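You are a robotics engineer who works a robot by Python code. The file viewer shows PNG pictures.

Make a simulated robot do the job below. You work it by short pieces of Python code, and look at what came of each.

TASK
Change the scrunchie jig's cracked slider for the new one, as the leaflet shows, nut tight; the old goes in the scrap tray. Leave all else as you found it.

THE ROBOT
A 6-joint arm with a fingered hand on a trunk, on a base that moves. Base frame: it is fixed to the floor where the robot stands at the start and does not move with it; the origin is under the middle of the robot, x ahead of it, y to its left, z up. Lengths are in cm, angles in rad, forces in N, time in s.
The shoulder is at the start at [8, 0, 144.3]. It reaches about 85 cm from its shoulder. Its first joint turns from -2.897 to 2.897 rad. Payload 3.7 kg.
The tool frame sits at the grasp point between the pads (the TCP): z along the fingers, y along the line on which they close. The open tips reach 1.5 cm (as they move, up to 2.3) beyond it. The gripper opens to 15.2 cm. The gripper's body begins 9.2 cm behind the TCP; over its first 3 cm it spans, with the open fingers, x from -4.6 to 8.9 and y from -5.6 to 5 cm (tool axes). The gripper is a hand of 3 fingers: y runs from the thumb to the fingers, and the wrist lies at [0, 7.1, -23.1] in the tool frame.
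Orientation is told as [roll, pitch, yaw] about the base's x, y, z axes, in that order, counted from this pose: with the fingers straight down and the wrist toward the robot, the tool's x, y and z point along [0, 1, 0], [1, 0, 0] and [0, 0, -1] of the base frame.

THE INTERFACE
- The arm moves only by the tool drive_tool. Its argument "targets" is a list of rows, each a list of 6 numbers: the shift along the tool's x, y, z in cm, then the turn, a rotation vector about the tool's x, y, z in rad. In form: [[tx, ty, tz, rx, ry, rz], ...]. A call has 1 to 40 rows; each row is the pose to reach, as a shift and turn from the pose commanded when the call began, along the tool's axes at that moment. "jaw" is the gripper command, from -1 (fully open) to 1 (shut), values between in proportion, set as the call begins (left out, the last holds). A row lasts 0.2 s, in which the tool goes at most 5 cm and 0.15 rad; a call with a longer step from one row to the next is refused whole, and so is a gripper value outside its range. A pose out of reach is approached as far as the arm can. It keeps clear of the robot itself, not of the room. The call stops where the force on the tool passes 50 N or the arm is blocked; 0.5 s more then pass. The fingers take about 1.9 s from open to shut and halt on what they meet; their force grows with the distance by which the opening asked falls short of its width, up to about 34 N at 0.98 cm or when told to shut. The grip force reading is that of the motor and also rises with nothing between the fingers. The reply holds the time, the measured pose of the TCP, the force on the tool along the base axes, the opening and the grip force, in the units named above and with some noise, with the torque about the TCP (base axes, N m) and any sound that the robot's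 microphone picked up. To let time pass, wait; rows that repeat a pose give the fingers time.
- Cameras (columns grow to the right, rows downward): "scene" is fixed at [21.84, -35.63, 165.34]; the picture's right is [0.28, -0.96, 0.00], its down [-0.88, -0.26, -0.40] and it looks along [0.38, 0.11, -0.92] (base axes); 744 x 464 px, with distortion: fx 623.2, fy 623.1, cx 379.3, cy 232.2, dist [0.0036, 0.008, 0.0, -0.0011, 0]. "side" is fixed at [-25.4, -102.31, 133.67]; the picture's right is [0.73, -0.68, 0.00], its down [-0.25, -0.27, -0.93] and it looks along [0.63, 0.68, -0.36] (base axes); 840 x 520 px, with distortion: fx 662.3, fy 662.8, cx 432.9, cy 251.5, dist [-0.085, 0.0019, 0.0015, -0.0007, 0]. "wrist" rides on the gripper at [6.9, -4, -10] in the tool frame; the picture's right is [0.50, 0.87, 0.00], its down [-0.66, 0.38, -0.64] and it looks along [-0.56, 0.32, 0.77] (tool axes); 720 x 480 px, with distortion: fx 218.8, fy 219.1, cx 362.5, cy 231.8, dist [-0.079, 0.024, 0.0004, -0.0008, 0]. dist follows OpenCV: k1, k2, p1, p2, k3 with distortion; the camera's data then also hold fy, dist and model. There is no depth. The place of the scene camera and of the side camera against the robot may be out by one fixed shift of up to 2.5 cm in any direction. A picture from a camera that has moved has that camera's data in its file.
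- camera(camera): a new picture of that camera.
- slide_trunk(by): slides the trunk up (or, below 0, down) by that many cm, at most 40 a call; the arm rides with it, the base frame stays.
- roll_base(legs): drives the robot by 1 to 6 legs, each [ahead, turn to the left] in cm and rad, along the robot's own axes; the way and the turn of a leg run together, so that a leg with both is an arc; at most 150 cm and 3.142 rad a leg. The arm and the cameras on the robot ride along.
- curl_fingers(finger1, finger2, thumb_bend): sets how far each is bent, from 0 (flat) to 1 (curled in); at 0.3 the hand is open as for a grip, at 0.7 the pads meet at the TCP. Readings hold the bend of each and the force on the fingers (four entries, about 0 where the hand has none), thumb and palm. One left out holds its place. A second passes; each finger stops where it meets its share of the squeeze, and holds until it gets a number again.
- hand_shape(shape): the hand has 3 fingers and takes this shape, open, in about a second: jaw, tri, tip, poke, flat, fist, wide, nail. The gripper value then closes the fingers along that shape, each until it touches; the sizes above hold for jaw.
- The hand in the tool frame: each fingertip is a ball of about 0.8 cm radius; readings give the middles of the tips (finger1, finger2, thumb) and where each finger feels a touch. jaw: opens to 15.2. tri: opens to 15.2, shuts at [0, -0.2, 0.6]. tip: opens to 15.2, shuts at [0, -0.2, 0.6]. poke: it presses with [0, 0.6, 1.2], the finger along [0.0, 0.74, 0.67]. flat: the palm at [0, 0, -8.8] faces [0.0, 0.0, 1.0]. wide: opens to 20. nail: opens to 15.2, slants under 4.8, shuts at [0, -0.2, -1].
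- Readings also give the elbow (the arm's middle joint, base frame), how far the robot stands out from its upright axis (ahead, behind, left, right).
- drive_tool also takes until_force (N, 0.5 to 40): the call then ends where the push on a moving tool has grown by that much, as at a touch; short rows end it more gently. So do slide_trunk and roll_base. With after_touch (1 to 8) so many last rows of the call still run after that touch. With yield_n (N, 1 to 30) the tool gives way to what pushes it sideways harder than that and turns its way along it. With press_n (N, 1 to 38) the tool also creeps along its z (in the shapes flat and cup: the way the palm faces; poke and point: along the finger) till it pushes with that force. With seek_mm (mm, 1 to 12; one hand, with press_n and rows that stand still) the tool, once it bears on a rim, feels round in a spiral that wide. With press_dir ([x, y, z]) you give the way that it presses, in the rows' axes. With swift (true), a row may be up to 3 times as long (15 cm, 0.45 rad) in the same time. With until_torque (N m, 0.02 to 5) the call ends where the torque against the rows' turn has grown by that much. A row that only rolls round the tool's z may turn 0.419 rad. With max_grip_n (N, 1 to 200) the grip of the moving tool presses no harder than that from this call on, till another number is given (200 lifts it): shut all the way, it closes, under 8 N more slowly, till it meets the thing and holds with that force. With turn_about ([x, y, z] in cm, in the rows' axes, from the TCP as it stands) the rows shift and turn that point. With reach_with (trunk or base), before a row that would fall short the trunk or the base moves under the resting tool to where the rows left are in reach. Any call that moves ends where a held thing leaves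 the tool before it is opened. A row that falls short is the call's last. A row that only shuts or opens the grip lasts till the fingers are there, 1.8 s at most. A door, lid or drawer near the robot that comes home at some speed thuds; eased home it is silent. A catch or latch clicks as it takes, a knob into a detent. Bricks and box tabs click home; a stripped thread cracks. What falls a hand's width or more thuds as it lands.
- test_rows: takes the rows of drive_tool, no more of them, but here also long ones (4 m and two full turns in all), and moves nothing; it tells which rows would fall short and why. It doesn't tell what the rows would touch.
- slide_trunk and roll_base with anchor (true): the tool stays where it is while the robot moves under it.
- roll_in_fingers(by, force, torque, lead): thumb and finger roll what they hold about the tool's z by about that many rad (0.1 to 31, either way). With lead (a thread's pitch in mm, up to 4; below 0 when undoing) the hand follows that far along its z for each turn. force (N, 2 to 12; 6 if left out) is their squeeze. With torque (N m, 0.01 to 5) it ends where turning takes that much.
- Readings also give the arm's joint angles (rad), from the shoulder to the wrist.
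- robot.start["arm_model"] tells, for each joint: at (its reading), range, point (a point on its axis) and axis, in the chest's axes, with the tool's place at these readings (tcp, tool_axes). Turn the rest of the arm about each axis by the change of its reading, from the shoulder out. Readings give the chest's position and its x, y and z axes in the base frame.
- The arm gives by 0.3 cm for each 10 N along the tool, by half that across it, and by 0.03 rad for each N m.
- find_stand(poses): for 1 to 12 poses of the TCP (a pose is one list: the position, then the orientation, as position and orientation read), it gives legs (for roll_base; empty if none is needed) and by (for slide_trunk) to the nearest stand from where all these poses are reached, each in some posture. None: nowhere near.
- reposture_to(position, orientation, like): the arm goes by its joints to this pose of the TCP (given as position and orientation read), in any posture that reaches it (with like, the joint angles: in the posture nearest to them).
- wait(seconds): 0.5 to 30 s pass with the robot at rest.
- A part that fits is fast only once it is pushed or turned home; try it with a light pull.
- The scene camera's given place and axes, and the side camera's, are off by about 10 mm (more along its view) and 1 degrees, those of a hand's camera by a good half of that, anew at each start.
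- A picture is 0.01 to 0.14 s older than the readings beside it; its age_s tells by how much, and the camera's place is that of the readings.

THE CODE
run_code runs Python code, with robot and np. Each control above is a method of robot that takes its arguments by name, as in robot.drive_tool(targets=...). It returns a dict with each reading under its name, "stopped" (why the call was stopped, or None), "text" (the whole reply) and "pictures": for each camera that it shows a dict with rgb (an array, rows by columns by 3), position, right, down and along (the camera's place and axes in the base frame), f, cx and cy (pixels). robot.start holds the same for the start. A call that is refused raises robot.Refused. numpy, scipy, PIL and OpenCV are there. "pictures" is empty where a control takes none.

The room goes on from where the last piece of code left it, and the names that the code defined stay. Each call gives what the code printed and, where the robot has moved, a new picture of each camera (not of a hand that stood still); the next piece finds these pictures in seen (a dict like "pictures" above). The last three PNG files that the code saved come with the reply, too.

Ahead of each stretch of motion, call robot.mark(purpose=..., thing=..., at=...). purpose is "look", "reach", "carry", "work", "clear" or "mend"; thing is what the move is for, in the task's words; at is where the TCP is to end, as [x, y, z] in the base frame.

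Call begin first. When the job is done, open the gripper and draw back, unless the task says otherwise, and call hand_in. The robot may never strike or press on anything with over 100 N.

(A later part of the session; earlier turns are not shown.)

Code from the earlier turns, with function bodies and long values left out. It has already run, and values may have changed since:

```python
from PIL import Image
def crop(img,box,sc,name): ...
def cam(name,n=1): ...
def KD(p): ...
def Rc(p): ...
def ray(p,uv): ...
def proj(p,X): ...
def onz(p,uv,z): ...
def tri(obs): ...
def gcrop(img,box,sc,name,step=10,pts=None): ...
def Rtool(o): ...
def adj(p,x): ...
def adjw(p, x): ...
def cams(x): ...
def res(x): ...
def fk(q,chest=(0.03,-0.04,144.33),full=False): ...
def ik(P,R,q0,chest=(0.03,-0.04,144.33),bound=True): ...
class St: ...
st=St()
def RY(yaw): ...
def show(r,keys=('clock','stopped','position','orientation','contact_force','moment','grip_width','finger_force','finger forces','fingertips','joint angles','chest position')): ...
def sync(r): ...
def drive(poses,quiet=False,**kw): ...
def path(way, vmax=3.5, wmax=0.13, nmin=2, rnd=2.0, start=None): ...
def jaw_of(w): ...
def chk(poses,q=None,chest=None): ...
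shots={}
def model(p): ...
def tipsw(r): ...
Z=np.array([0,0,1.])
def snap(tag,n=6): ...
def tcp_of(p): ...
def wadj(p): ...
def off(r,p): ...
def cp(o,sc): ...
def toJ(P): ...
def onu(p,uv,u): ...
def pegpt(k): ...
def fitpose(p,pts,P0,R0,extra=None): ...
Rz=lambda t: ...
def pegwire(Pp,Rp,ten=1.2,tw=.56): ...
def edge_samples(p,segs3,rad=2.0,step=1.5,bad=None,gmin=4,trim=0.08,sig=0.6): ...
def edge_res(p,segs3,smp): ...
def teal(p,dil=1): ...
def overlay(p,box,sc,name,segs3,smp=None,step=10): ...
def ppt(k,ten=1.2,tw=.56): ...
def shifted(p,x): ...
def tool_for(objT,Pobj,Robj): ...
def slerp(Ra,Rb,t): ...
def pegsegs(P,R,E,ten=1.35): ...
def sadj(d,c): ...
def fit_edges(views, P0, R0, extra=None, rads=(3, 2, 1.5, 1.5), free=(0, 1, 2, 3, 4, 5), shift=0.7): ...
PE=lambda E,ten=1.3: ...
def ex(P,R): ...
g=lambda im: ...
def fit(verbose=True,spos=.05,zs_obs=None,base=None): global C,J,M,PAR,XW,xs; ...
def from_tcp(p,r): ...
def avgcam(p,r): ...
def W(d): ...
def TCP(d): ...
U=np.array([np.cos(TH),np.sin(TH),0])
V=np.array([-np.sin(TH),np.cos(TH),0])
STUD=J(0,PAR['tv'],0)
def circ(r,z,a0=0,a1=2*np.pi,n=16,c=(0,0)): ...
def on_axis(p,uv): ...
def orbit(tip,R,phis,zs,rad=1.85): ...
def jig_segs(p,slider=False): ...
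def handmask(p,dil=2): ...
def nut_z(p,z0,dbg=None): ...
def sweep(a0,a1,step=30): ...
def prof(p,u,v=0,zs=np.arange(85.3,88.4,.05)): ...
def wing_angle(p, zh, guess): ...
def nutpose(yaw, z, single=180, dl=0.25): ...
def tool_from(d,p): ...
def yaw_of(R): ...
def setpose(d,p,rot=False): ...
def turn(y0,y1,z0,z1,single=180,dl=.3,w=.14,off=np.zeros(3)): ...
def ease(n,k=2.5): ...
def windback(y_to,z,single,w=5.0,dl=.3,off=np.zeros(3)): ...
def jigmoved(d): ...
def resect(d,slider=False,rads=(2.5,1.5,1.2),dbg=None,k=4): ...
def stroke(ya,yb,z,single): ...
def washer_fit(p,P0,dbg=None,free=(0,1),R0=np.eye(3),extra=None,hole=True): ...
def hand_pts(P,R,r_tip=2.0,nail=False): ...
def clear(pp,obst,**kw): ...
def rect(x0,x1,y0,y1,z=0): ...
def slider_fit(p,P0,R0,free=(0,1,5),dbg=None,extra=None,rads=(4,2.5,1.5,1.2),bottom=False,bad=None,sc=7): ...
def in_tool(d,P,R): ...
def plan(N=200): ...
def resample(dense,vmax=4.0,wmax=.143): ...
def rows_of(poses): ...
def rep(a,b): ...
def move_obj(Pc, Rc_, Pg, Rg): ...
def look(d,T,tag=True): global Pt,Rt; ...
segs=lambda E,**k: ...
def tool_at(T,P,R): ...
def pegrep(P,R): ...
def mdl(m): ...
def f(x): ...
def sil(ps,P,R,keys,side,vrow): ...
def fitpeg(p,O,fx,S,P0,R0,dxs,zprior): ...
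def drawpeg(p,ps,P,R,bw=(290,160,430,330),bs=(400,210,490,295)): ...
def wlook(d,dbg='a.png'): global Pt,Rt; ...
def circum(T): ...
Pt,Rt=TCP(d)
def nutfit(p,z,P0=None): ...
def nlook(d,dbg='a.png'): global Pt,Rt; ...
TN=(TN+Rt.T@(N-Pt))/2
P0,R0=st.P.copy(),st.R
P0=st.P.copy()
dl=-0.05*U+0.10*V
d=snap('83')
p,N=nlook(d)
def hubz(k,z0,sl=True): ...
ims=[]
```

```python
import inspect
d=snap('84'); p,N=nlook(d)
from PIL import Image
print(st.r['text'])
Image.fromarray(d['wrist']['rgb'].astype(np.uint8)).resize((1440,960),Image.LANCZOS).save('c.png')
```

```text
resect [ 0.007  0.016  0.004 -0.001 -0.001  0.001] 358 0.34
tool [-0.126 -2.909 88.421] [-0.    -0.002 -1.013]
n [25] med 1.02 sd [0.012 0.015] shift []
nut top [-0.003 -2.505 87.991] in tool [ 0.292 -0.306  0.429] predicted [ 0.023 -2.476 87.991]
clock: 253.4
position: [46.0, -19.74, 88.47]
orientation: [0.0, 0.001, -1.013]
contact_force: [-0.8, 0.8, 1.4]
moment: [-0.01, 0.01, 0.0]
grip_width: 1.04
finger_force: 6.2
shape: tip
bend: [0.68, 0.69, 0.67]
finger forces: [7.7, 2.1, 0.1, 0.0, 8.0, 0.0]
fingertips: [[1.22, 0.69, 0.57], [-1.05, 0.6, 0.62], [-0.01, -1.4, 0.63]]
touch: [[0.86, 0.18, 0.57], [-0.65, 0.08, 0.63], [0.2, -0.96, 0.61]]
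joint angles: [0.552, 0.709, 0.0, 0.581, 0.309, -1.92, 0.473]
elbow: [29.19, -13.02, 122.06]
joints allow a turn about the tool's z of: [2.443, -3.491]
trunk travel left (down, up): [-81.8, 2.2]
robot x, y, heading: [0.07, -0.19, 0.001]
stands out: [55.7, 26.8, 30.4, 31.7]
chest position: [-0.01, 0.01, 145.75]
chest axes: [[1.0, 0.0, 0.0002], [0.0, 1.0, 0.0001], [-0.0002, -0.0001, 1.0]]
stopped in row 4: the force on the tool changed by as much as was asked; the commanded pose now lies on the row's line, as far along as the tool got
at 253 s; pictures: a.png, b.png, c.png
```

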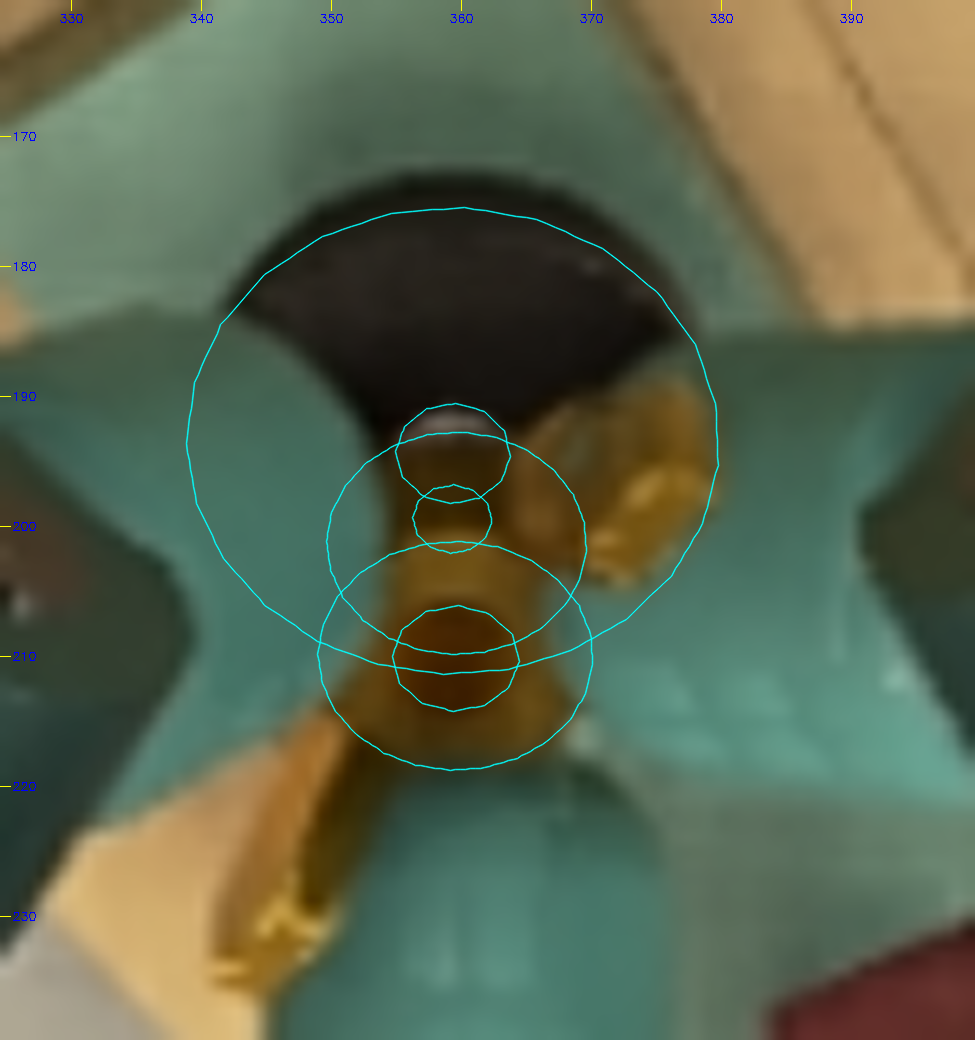

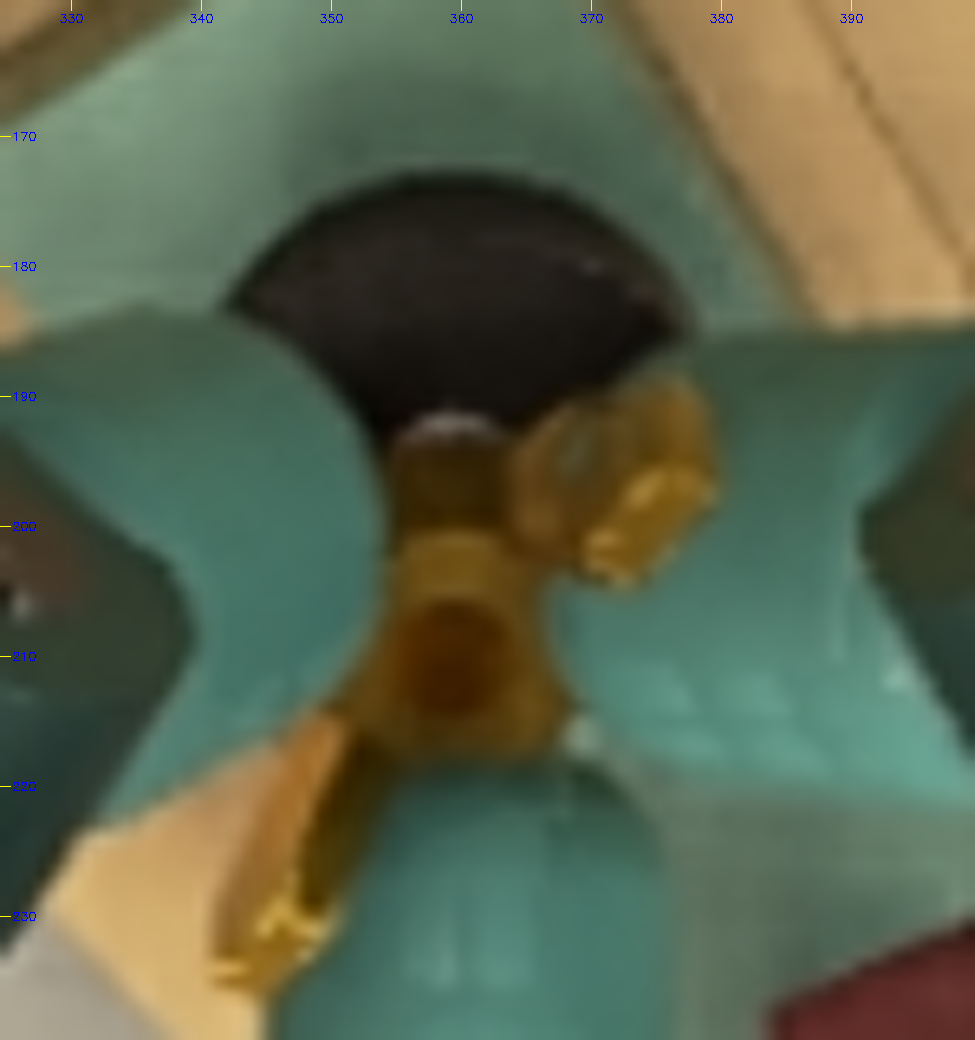

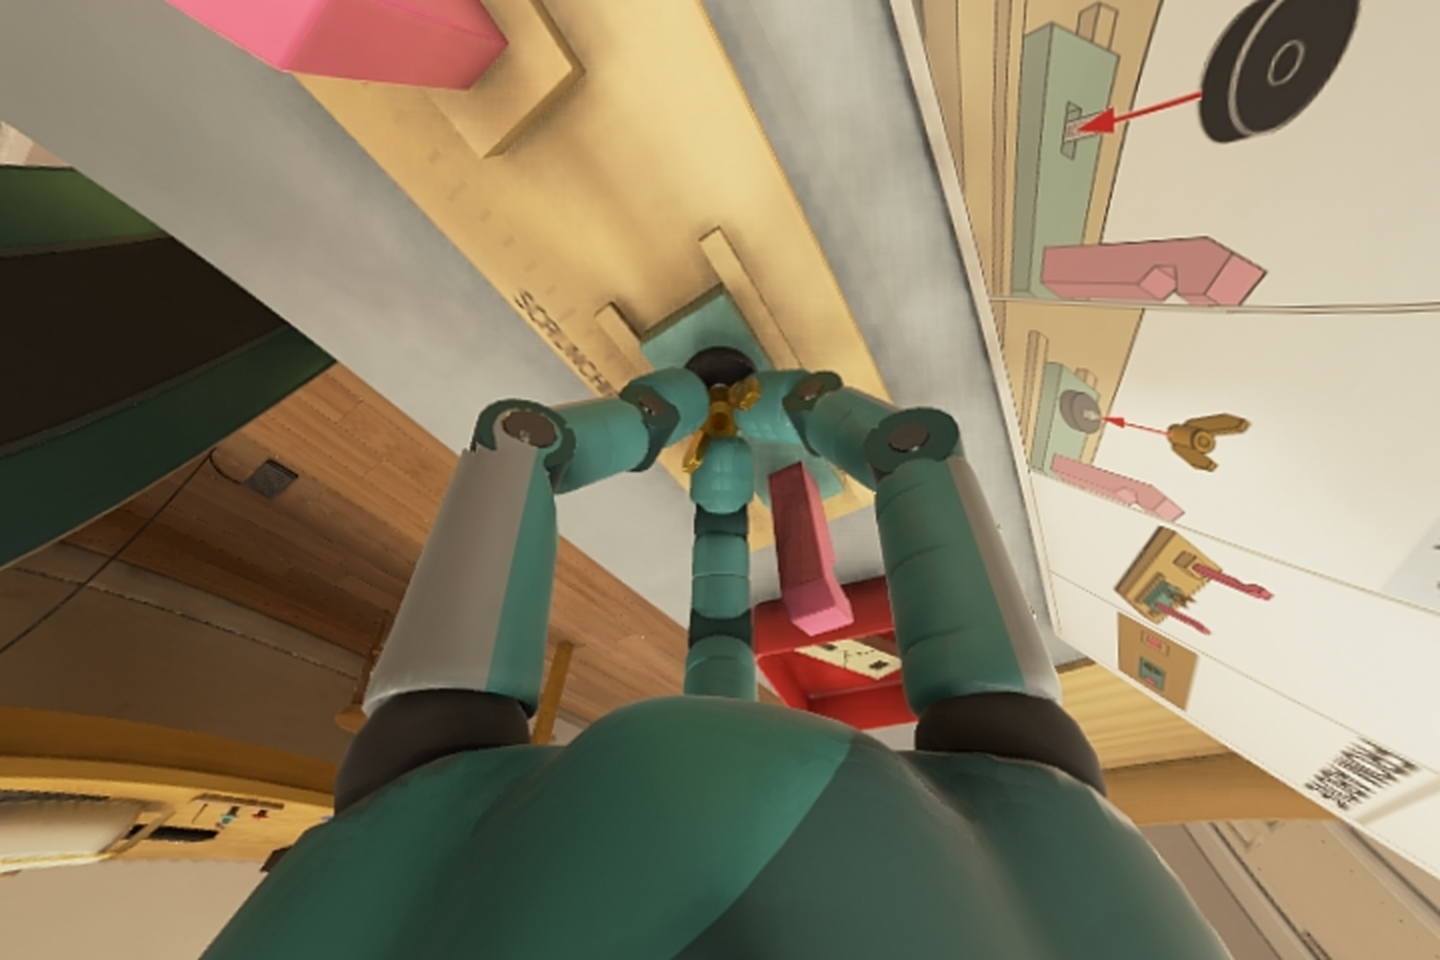

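```python
robot.mark(purpose='work',thing='wing nut',at=[46.05,-19.65,88.15])
R0=RY(-1.013); st.R=R0
P0=st.P.copy()
a0=np.radians(62)
e=lambda a:np.array([np.cos(a),np.sin(a),0])
c=P0+0.06*e(a0)
pp=[(P0+0.12*e(a0),R0)]+[(c+0.2*e(a0+t),R0) for t in np.radians(np.arange(0,361,45))]+[(c+.1*e(a0),R0),(c+.03*e(a0),R0),(c+.03*e(a0),R0),(c+.03*e(a0),R0)]
r=drive(pp,press_n=3)
d=snap('85'); p,N=nlook(d)
```

```text
clock=256.7; stopped=None; position=[46.1, -19.63, 88.12]; orientation=[0.001, 0.001, -1.013]; contact_force=[-0.1, 0.3, 2.6]; moment=[0.02, -0.04, 0.02]; grip_width=1.13; finger_force=5.9; finger forces=[8.6, 2.5, 0.0, 0.0, 8.2, 0.0]; fingertips=[[1.11, 0.58, 0.53], [-1.05, 0.6, 0.62], [-0.01, -1.4, 0.63]]; joint angles=[0.55, 0.712, 0.0, 0.564, 0.311, -1.904, 0.469]; chest position=[-0.0, 0.02, 145.75]
  >> ['mean force: [0.88, -0.19, 3.03]', 'touch: [[0.75, 0.17, 0.51], [-0.62, 0.1, 0.6], [0.18, -0.87, 0.54]]', "joints allow a turn about the tool's z of: [2.443, -3.491]"]
resect [-0.033  0.007 -0.013 -0.002 -0.     0.   ] 361 0.34
tool [-0.064 -2.743 88.163] [-0.    -0.002 -1.011]
n [27] med 0.73 sd [0.014 0.012] shift []
nut top [ 0.041 -2.377 87.734] in tool [ 0.259 -0.28   0.429] predicted [ 0.085 -2.309 87.734]
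at 257 s; pictures: scene, wrist, side, c.png, a.png, b.png
```

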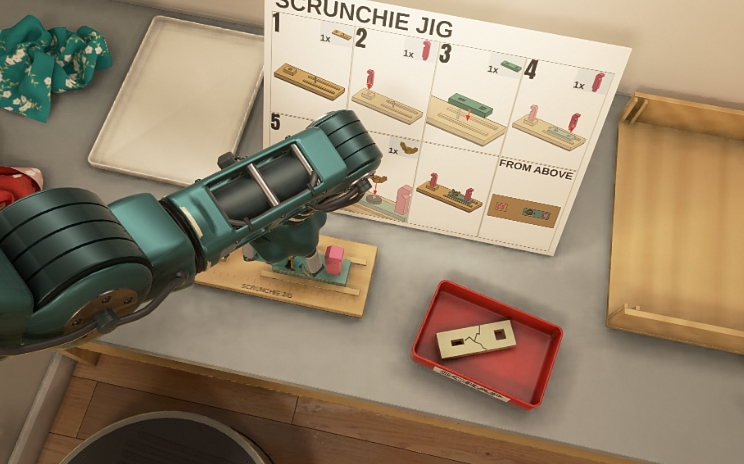

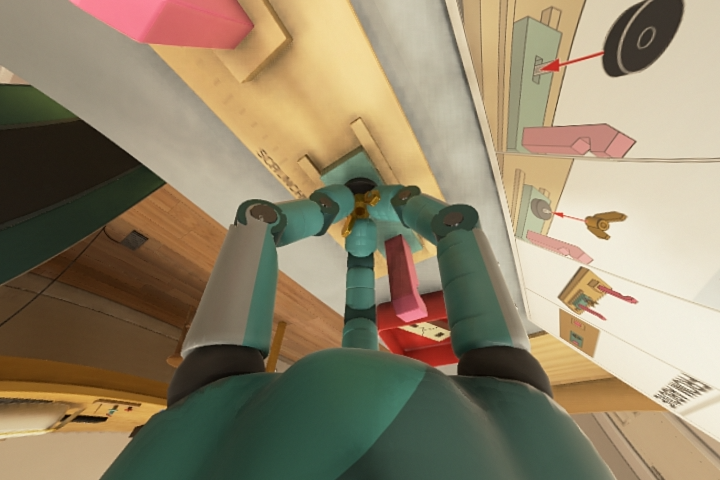

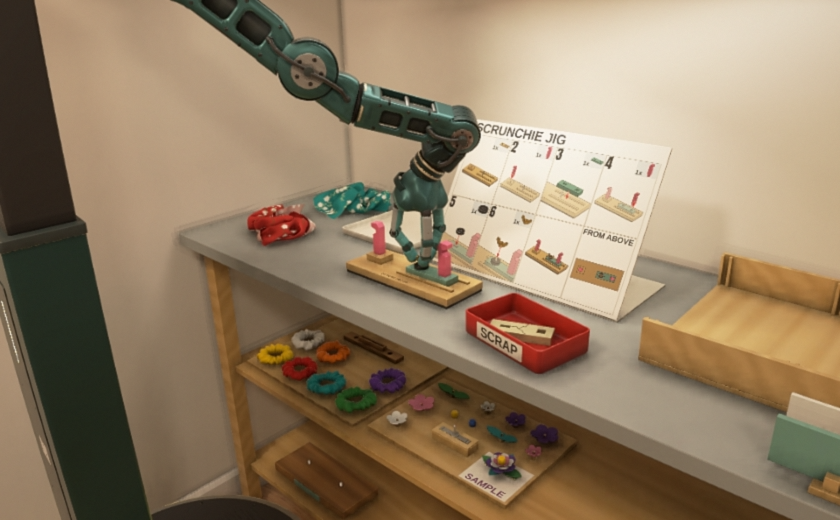

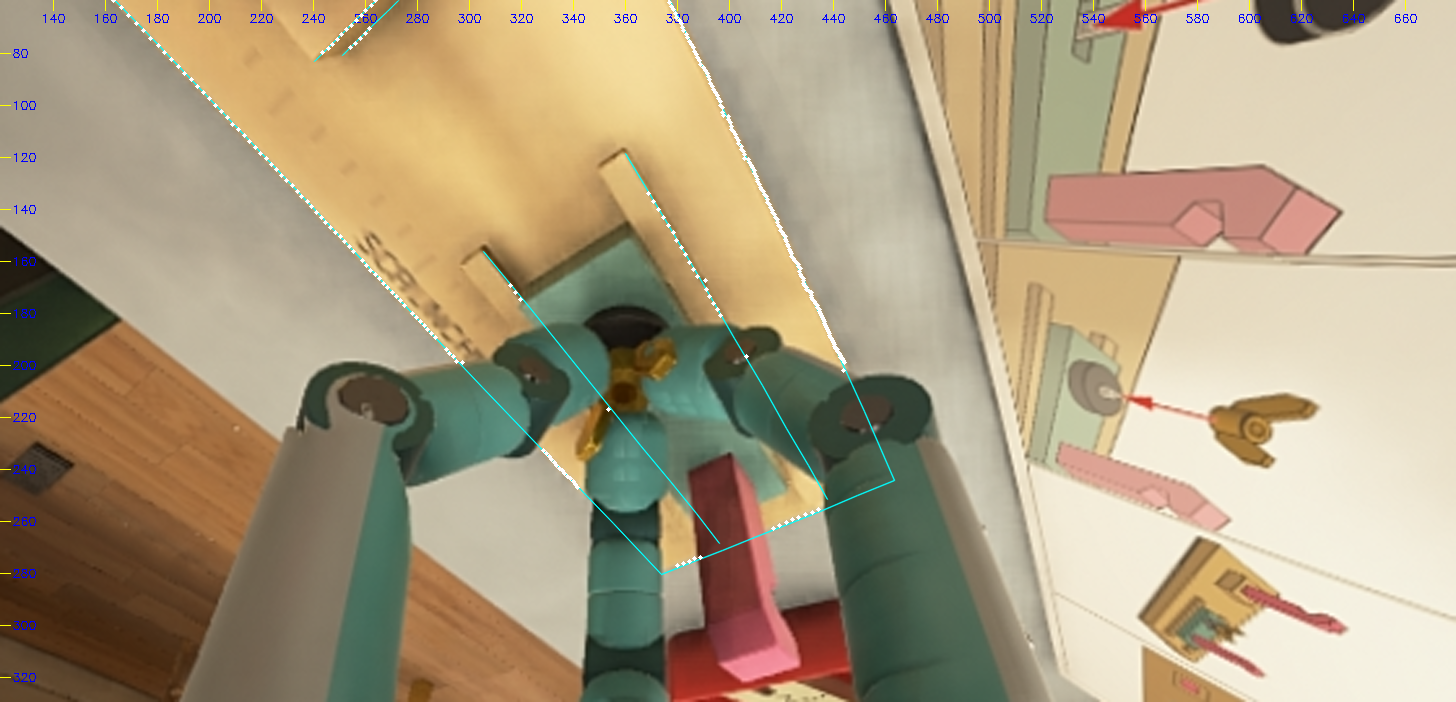

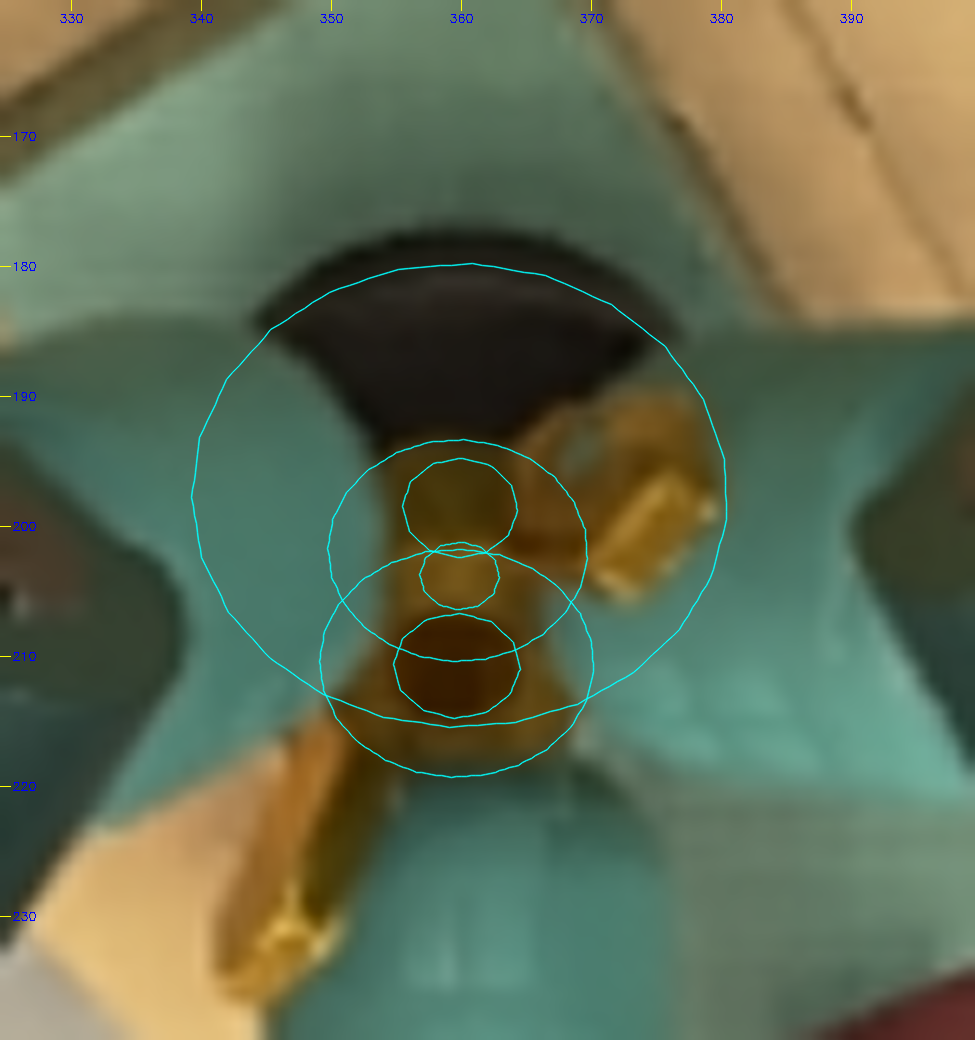

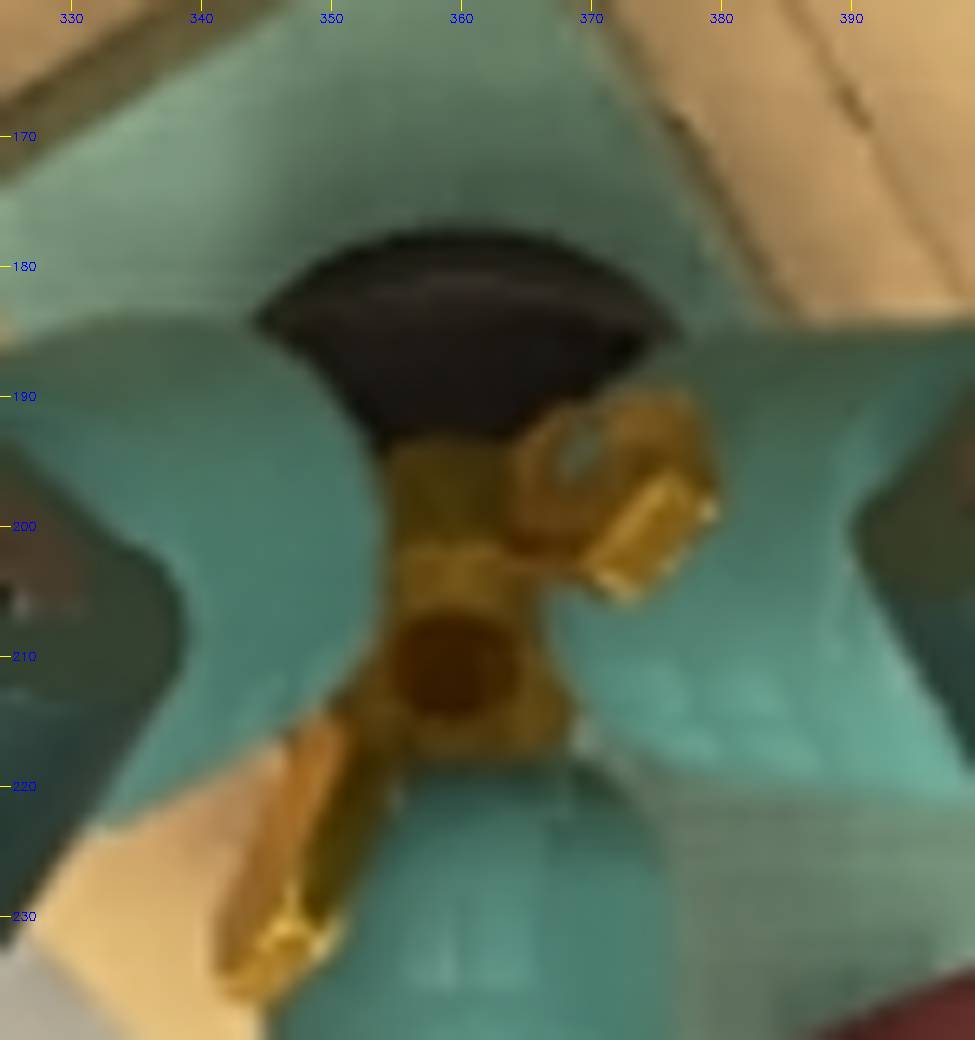

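```python
hubz('85',87.65)
robot.mark(purpose='work',thing='wing nut',at=[45.83,-19.52,88.1])
st.R=R0
S0=np.r_[STUD[:2],0]
def about(P,R,dy,dz=0):
    Q=Rz(dy); return S0+Q@(P-S0)+dz*Z, Q@R
P0=st.P.copy()
pp=[about(P0,R0,a) for a in sweep(0,-64,8)]
print([ (np.round(toJ(P),2),round(np.degrees(yaw_of(R)[2]))) for P,R in pp[::3]], len(pp))
r=drive(pp+[pp[-1]]*2,press_n=2.5)
d=snap('86'); p,N=nlook(d); hubz('86',87.65)
```

```text
resect [-0.033  0.007 -0.013 -0.002 -0.     0.   ] 361 0.34
85 (38, array([ 0.007, -2.463, 87.581]), array([359.894, 210.566]))
[(array([ 0.  , -2.74, 88.12]), -61), (array([-0.1 , -2.72, 88.12]), -82), (array([-0.19, -2.66, 88.12]), -105), (array([-0.24, -2.6 , 88.12]), -122)] 10
clock=259.6; stopped=None; position=[45.76, -19.4, 88.2]; orientation=[-0.003, 0.001, -2.135]; contact_force=[2.6, 0.7, 3.4]; moment=[0.01, 0.0, 0.03]; grip_width=1.16; finger_force=5.7; finger forces=[7.0, 2.2, 0.1, 0.0, 8.3, 0.0]; fingertips=[[1.14, 0.77, 0.49], [-0.99, 0.57, 0.49], [-0.03, -1.54, 0.61]]; joint angles=[0.642, 0.4, 0.0, 1.136, 0.696, -1.595, 1.491]; chest position=[0.05, 0.05, 145.75]
  >> ['mean force: [2.43, 0.92, 2.28]', 'touch: [[0.7, 0.26, 0.49], [-0.68, 0.01, 0.43], [0.23, -0.87, 0.53]]', "joints allow a turn about the tool's z of: [1.396, -4.712]"]
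resect [-0.069 -0.064  0.002 -0.002  0.002  0.001] 310 0.39
tool [-0.381 -2.551 88.156] [-0.003 -0.002 -2.133]
n [23] med 0.91 sd [0.019 0.012] shift []
nut top [ 0.049 -2.379 87.725] in tool [ 0.238 -0.4    0.429] predicted [ 0.073 -2.496 87.725]
resect [-0.069 -0.064  0.002 -0.002  0.002  0.001] 310 0.39
86 (38, array([-0.003, -2.484, 87.711]), array([359.563, 210.561]))
at 260 s; pictures: scene, wrist, side, c.png, a.png, b.png
```

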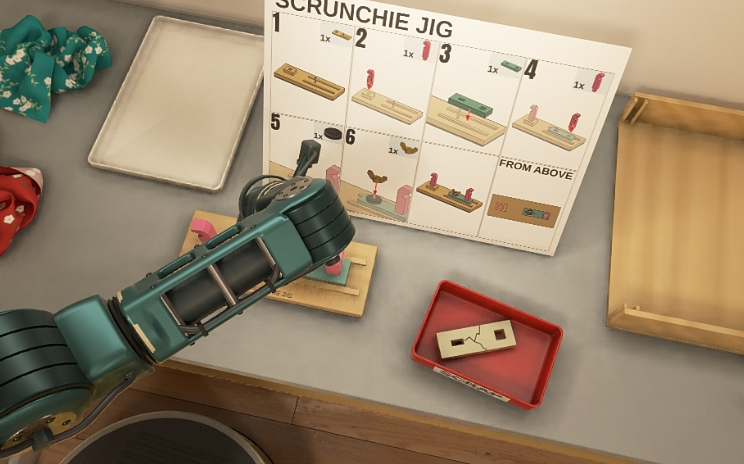

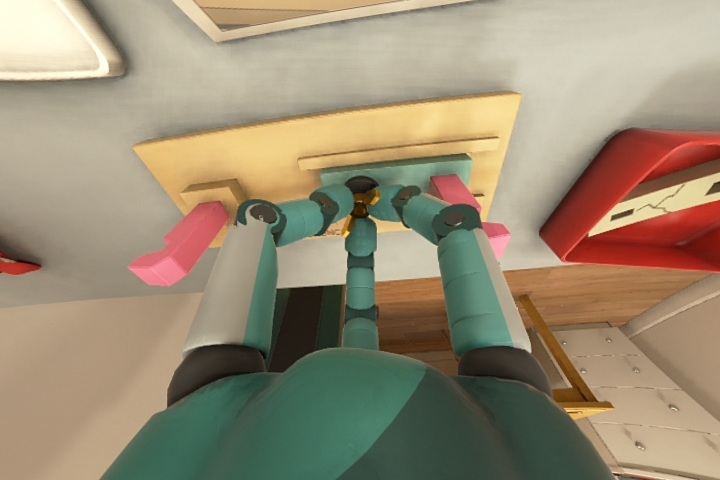

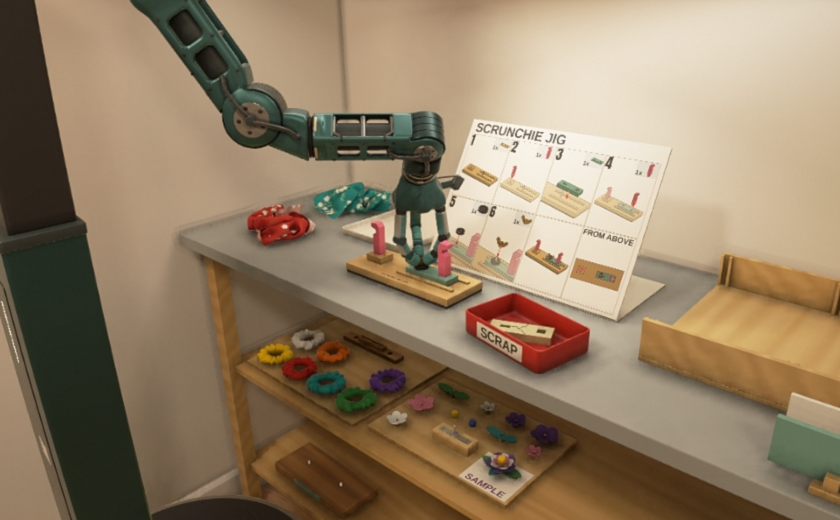

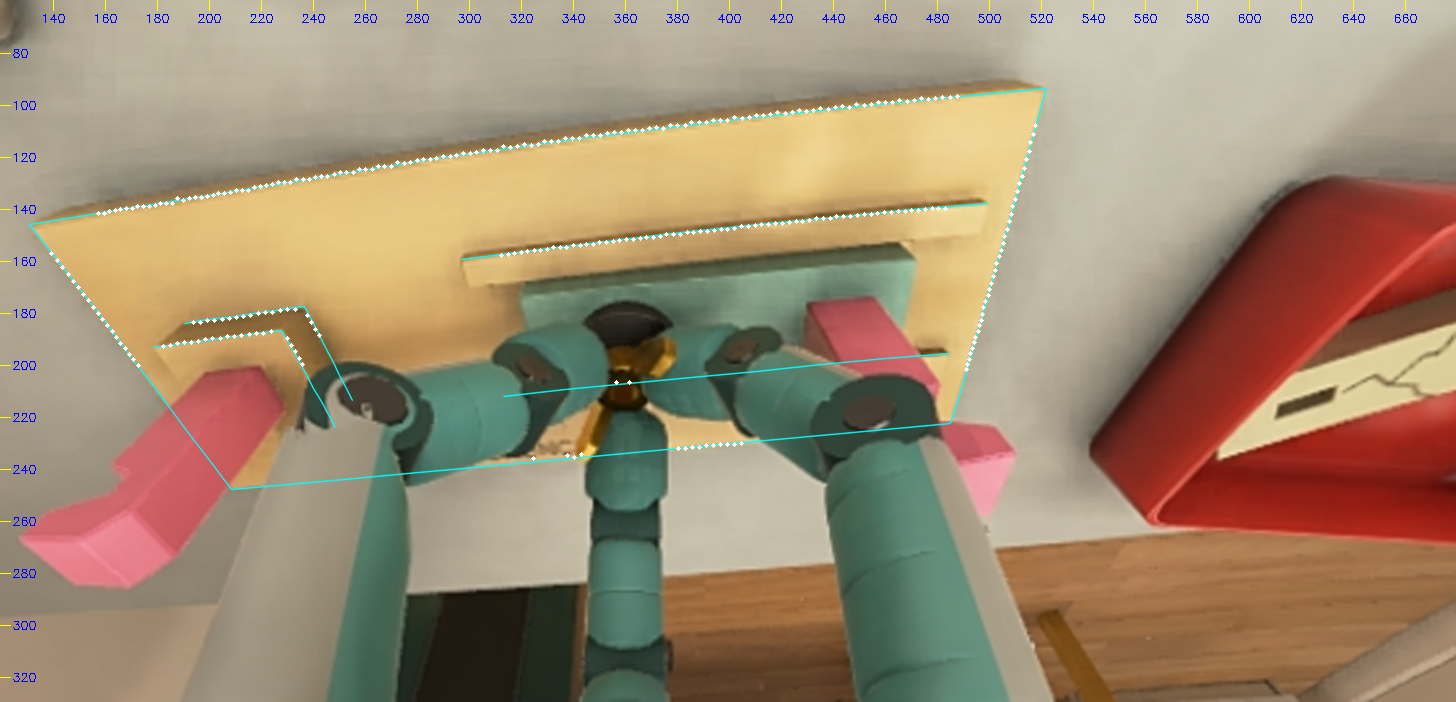

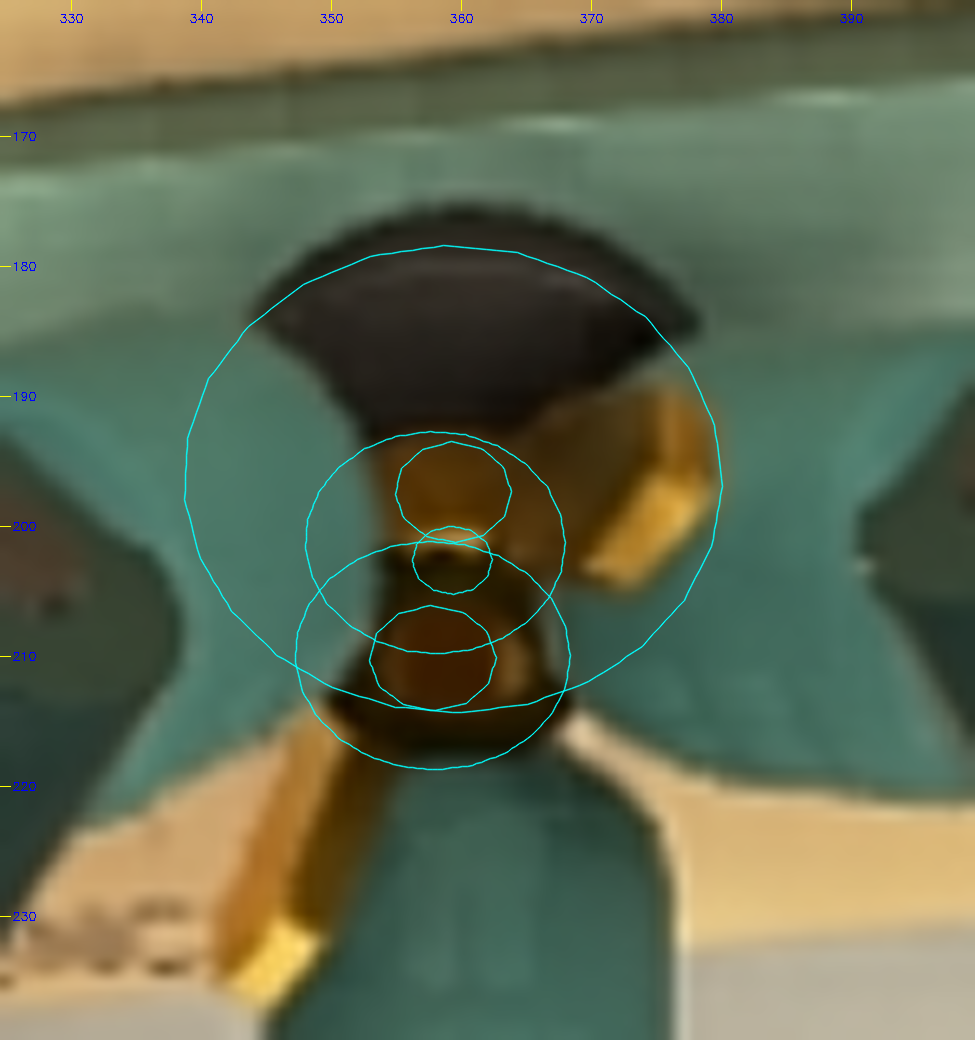

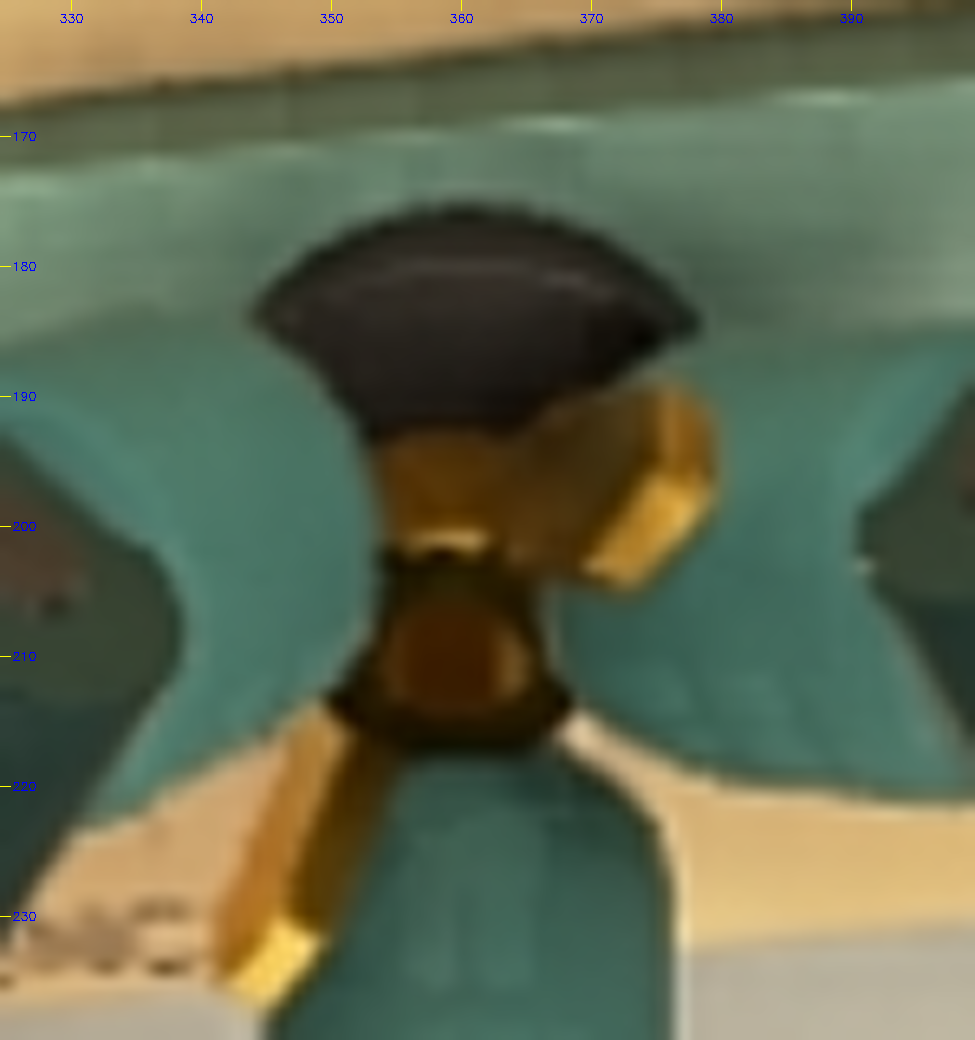

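```python
R1=RY(-2.135); st.R=R1
P1=st.P.copy()
robot.mark(purpose='work',thing='wing nut',at=list(map(float,P1+[.08,.03,.33])))
pp=[(P1+np.array([.08,.03,0])+z*Z,R1) for z in (.12,.25,.33,.33,.33,.33,.33,.33)]
r=drive(pp)
d=snap('87'); p,N=nlook(d); hubz('87',87.75)
```

```text
clock=261.7; stopped=None; position=[45.83, -19.42, 88.3]; orientation=[-0.005, -0.001, -2.133]; contact_force=[-0.3, 2.1, -2.4]; moment=[0.03, 0.0, 0.05]; grip_width=1.16; finger_force=5.7; finger forces=[5.9, 1.9, 0.0, 0.1, 7.8, 0.0]; fingertips=[[1.16, 0.6, 0.52], [-0.99, 0.57, 0.49], [-0.03, -1.54, 0.61]]; joint angles=[0.641, 0.401, 0.0, 1.138, 0.695, -1.6, 1.494]; chest position=[0.05, -0.06, 145.73]
  >> ['mean force: [0.29, 1.95, -2.89]', 'touch: [[0.72, 0.2, 0.61], [-0.53, 0.08, 0.58], [0.09, -0.92, 0.58]]', "joints allow a turn about the tool's z of: [1.396, -4.712]"]
resect [-0.045 -0.048 -0.007 -0.002  0.001  0.001] 311 0.44
tool [-0.342 -2.583 88.277] [-0.005 -0.003 -2.13 ]
n [23] med 0.88 sd [0.017 0.014] shift []
nut top [ 0.062 -2.531 87.846] in tool [ 0.292 -0.288  0.429] predicted [ 0.111 -2.526 87.846]
resect [-0.045 -0.048 -0.007 -0.002  0.001  0.001] 311 0.44
87 (41, array([-0.008, -2.52 , 87.731]), array([359.737, 210.179]))
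at 262 s; pictures: scene, wrist, side, c.png, a.png, b.png
```

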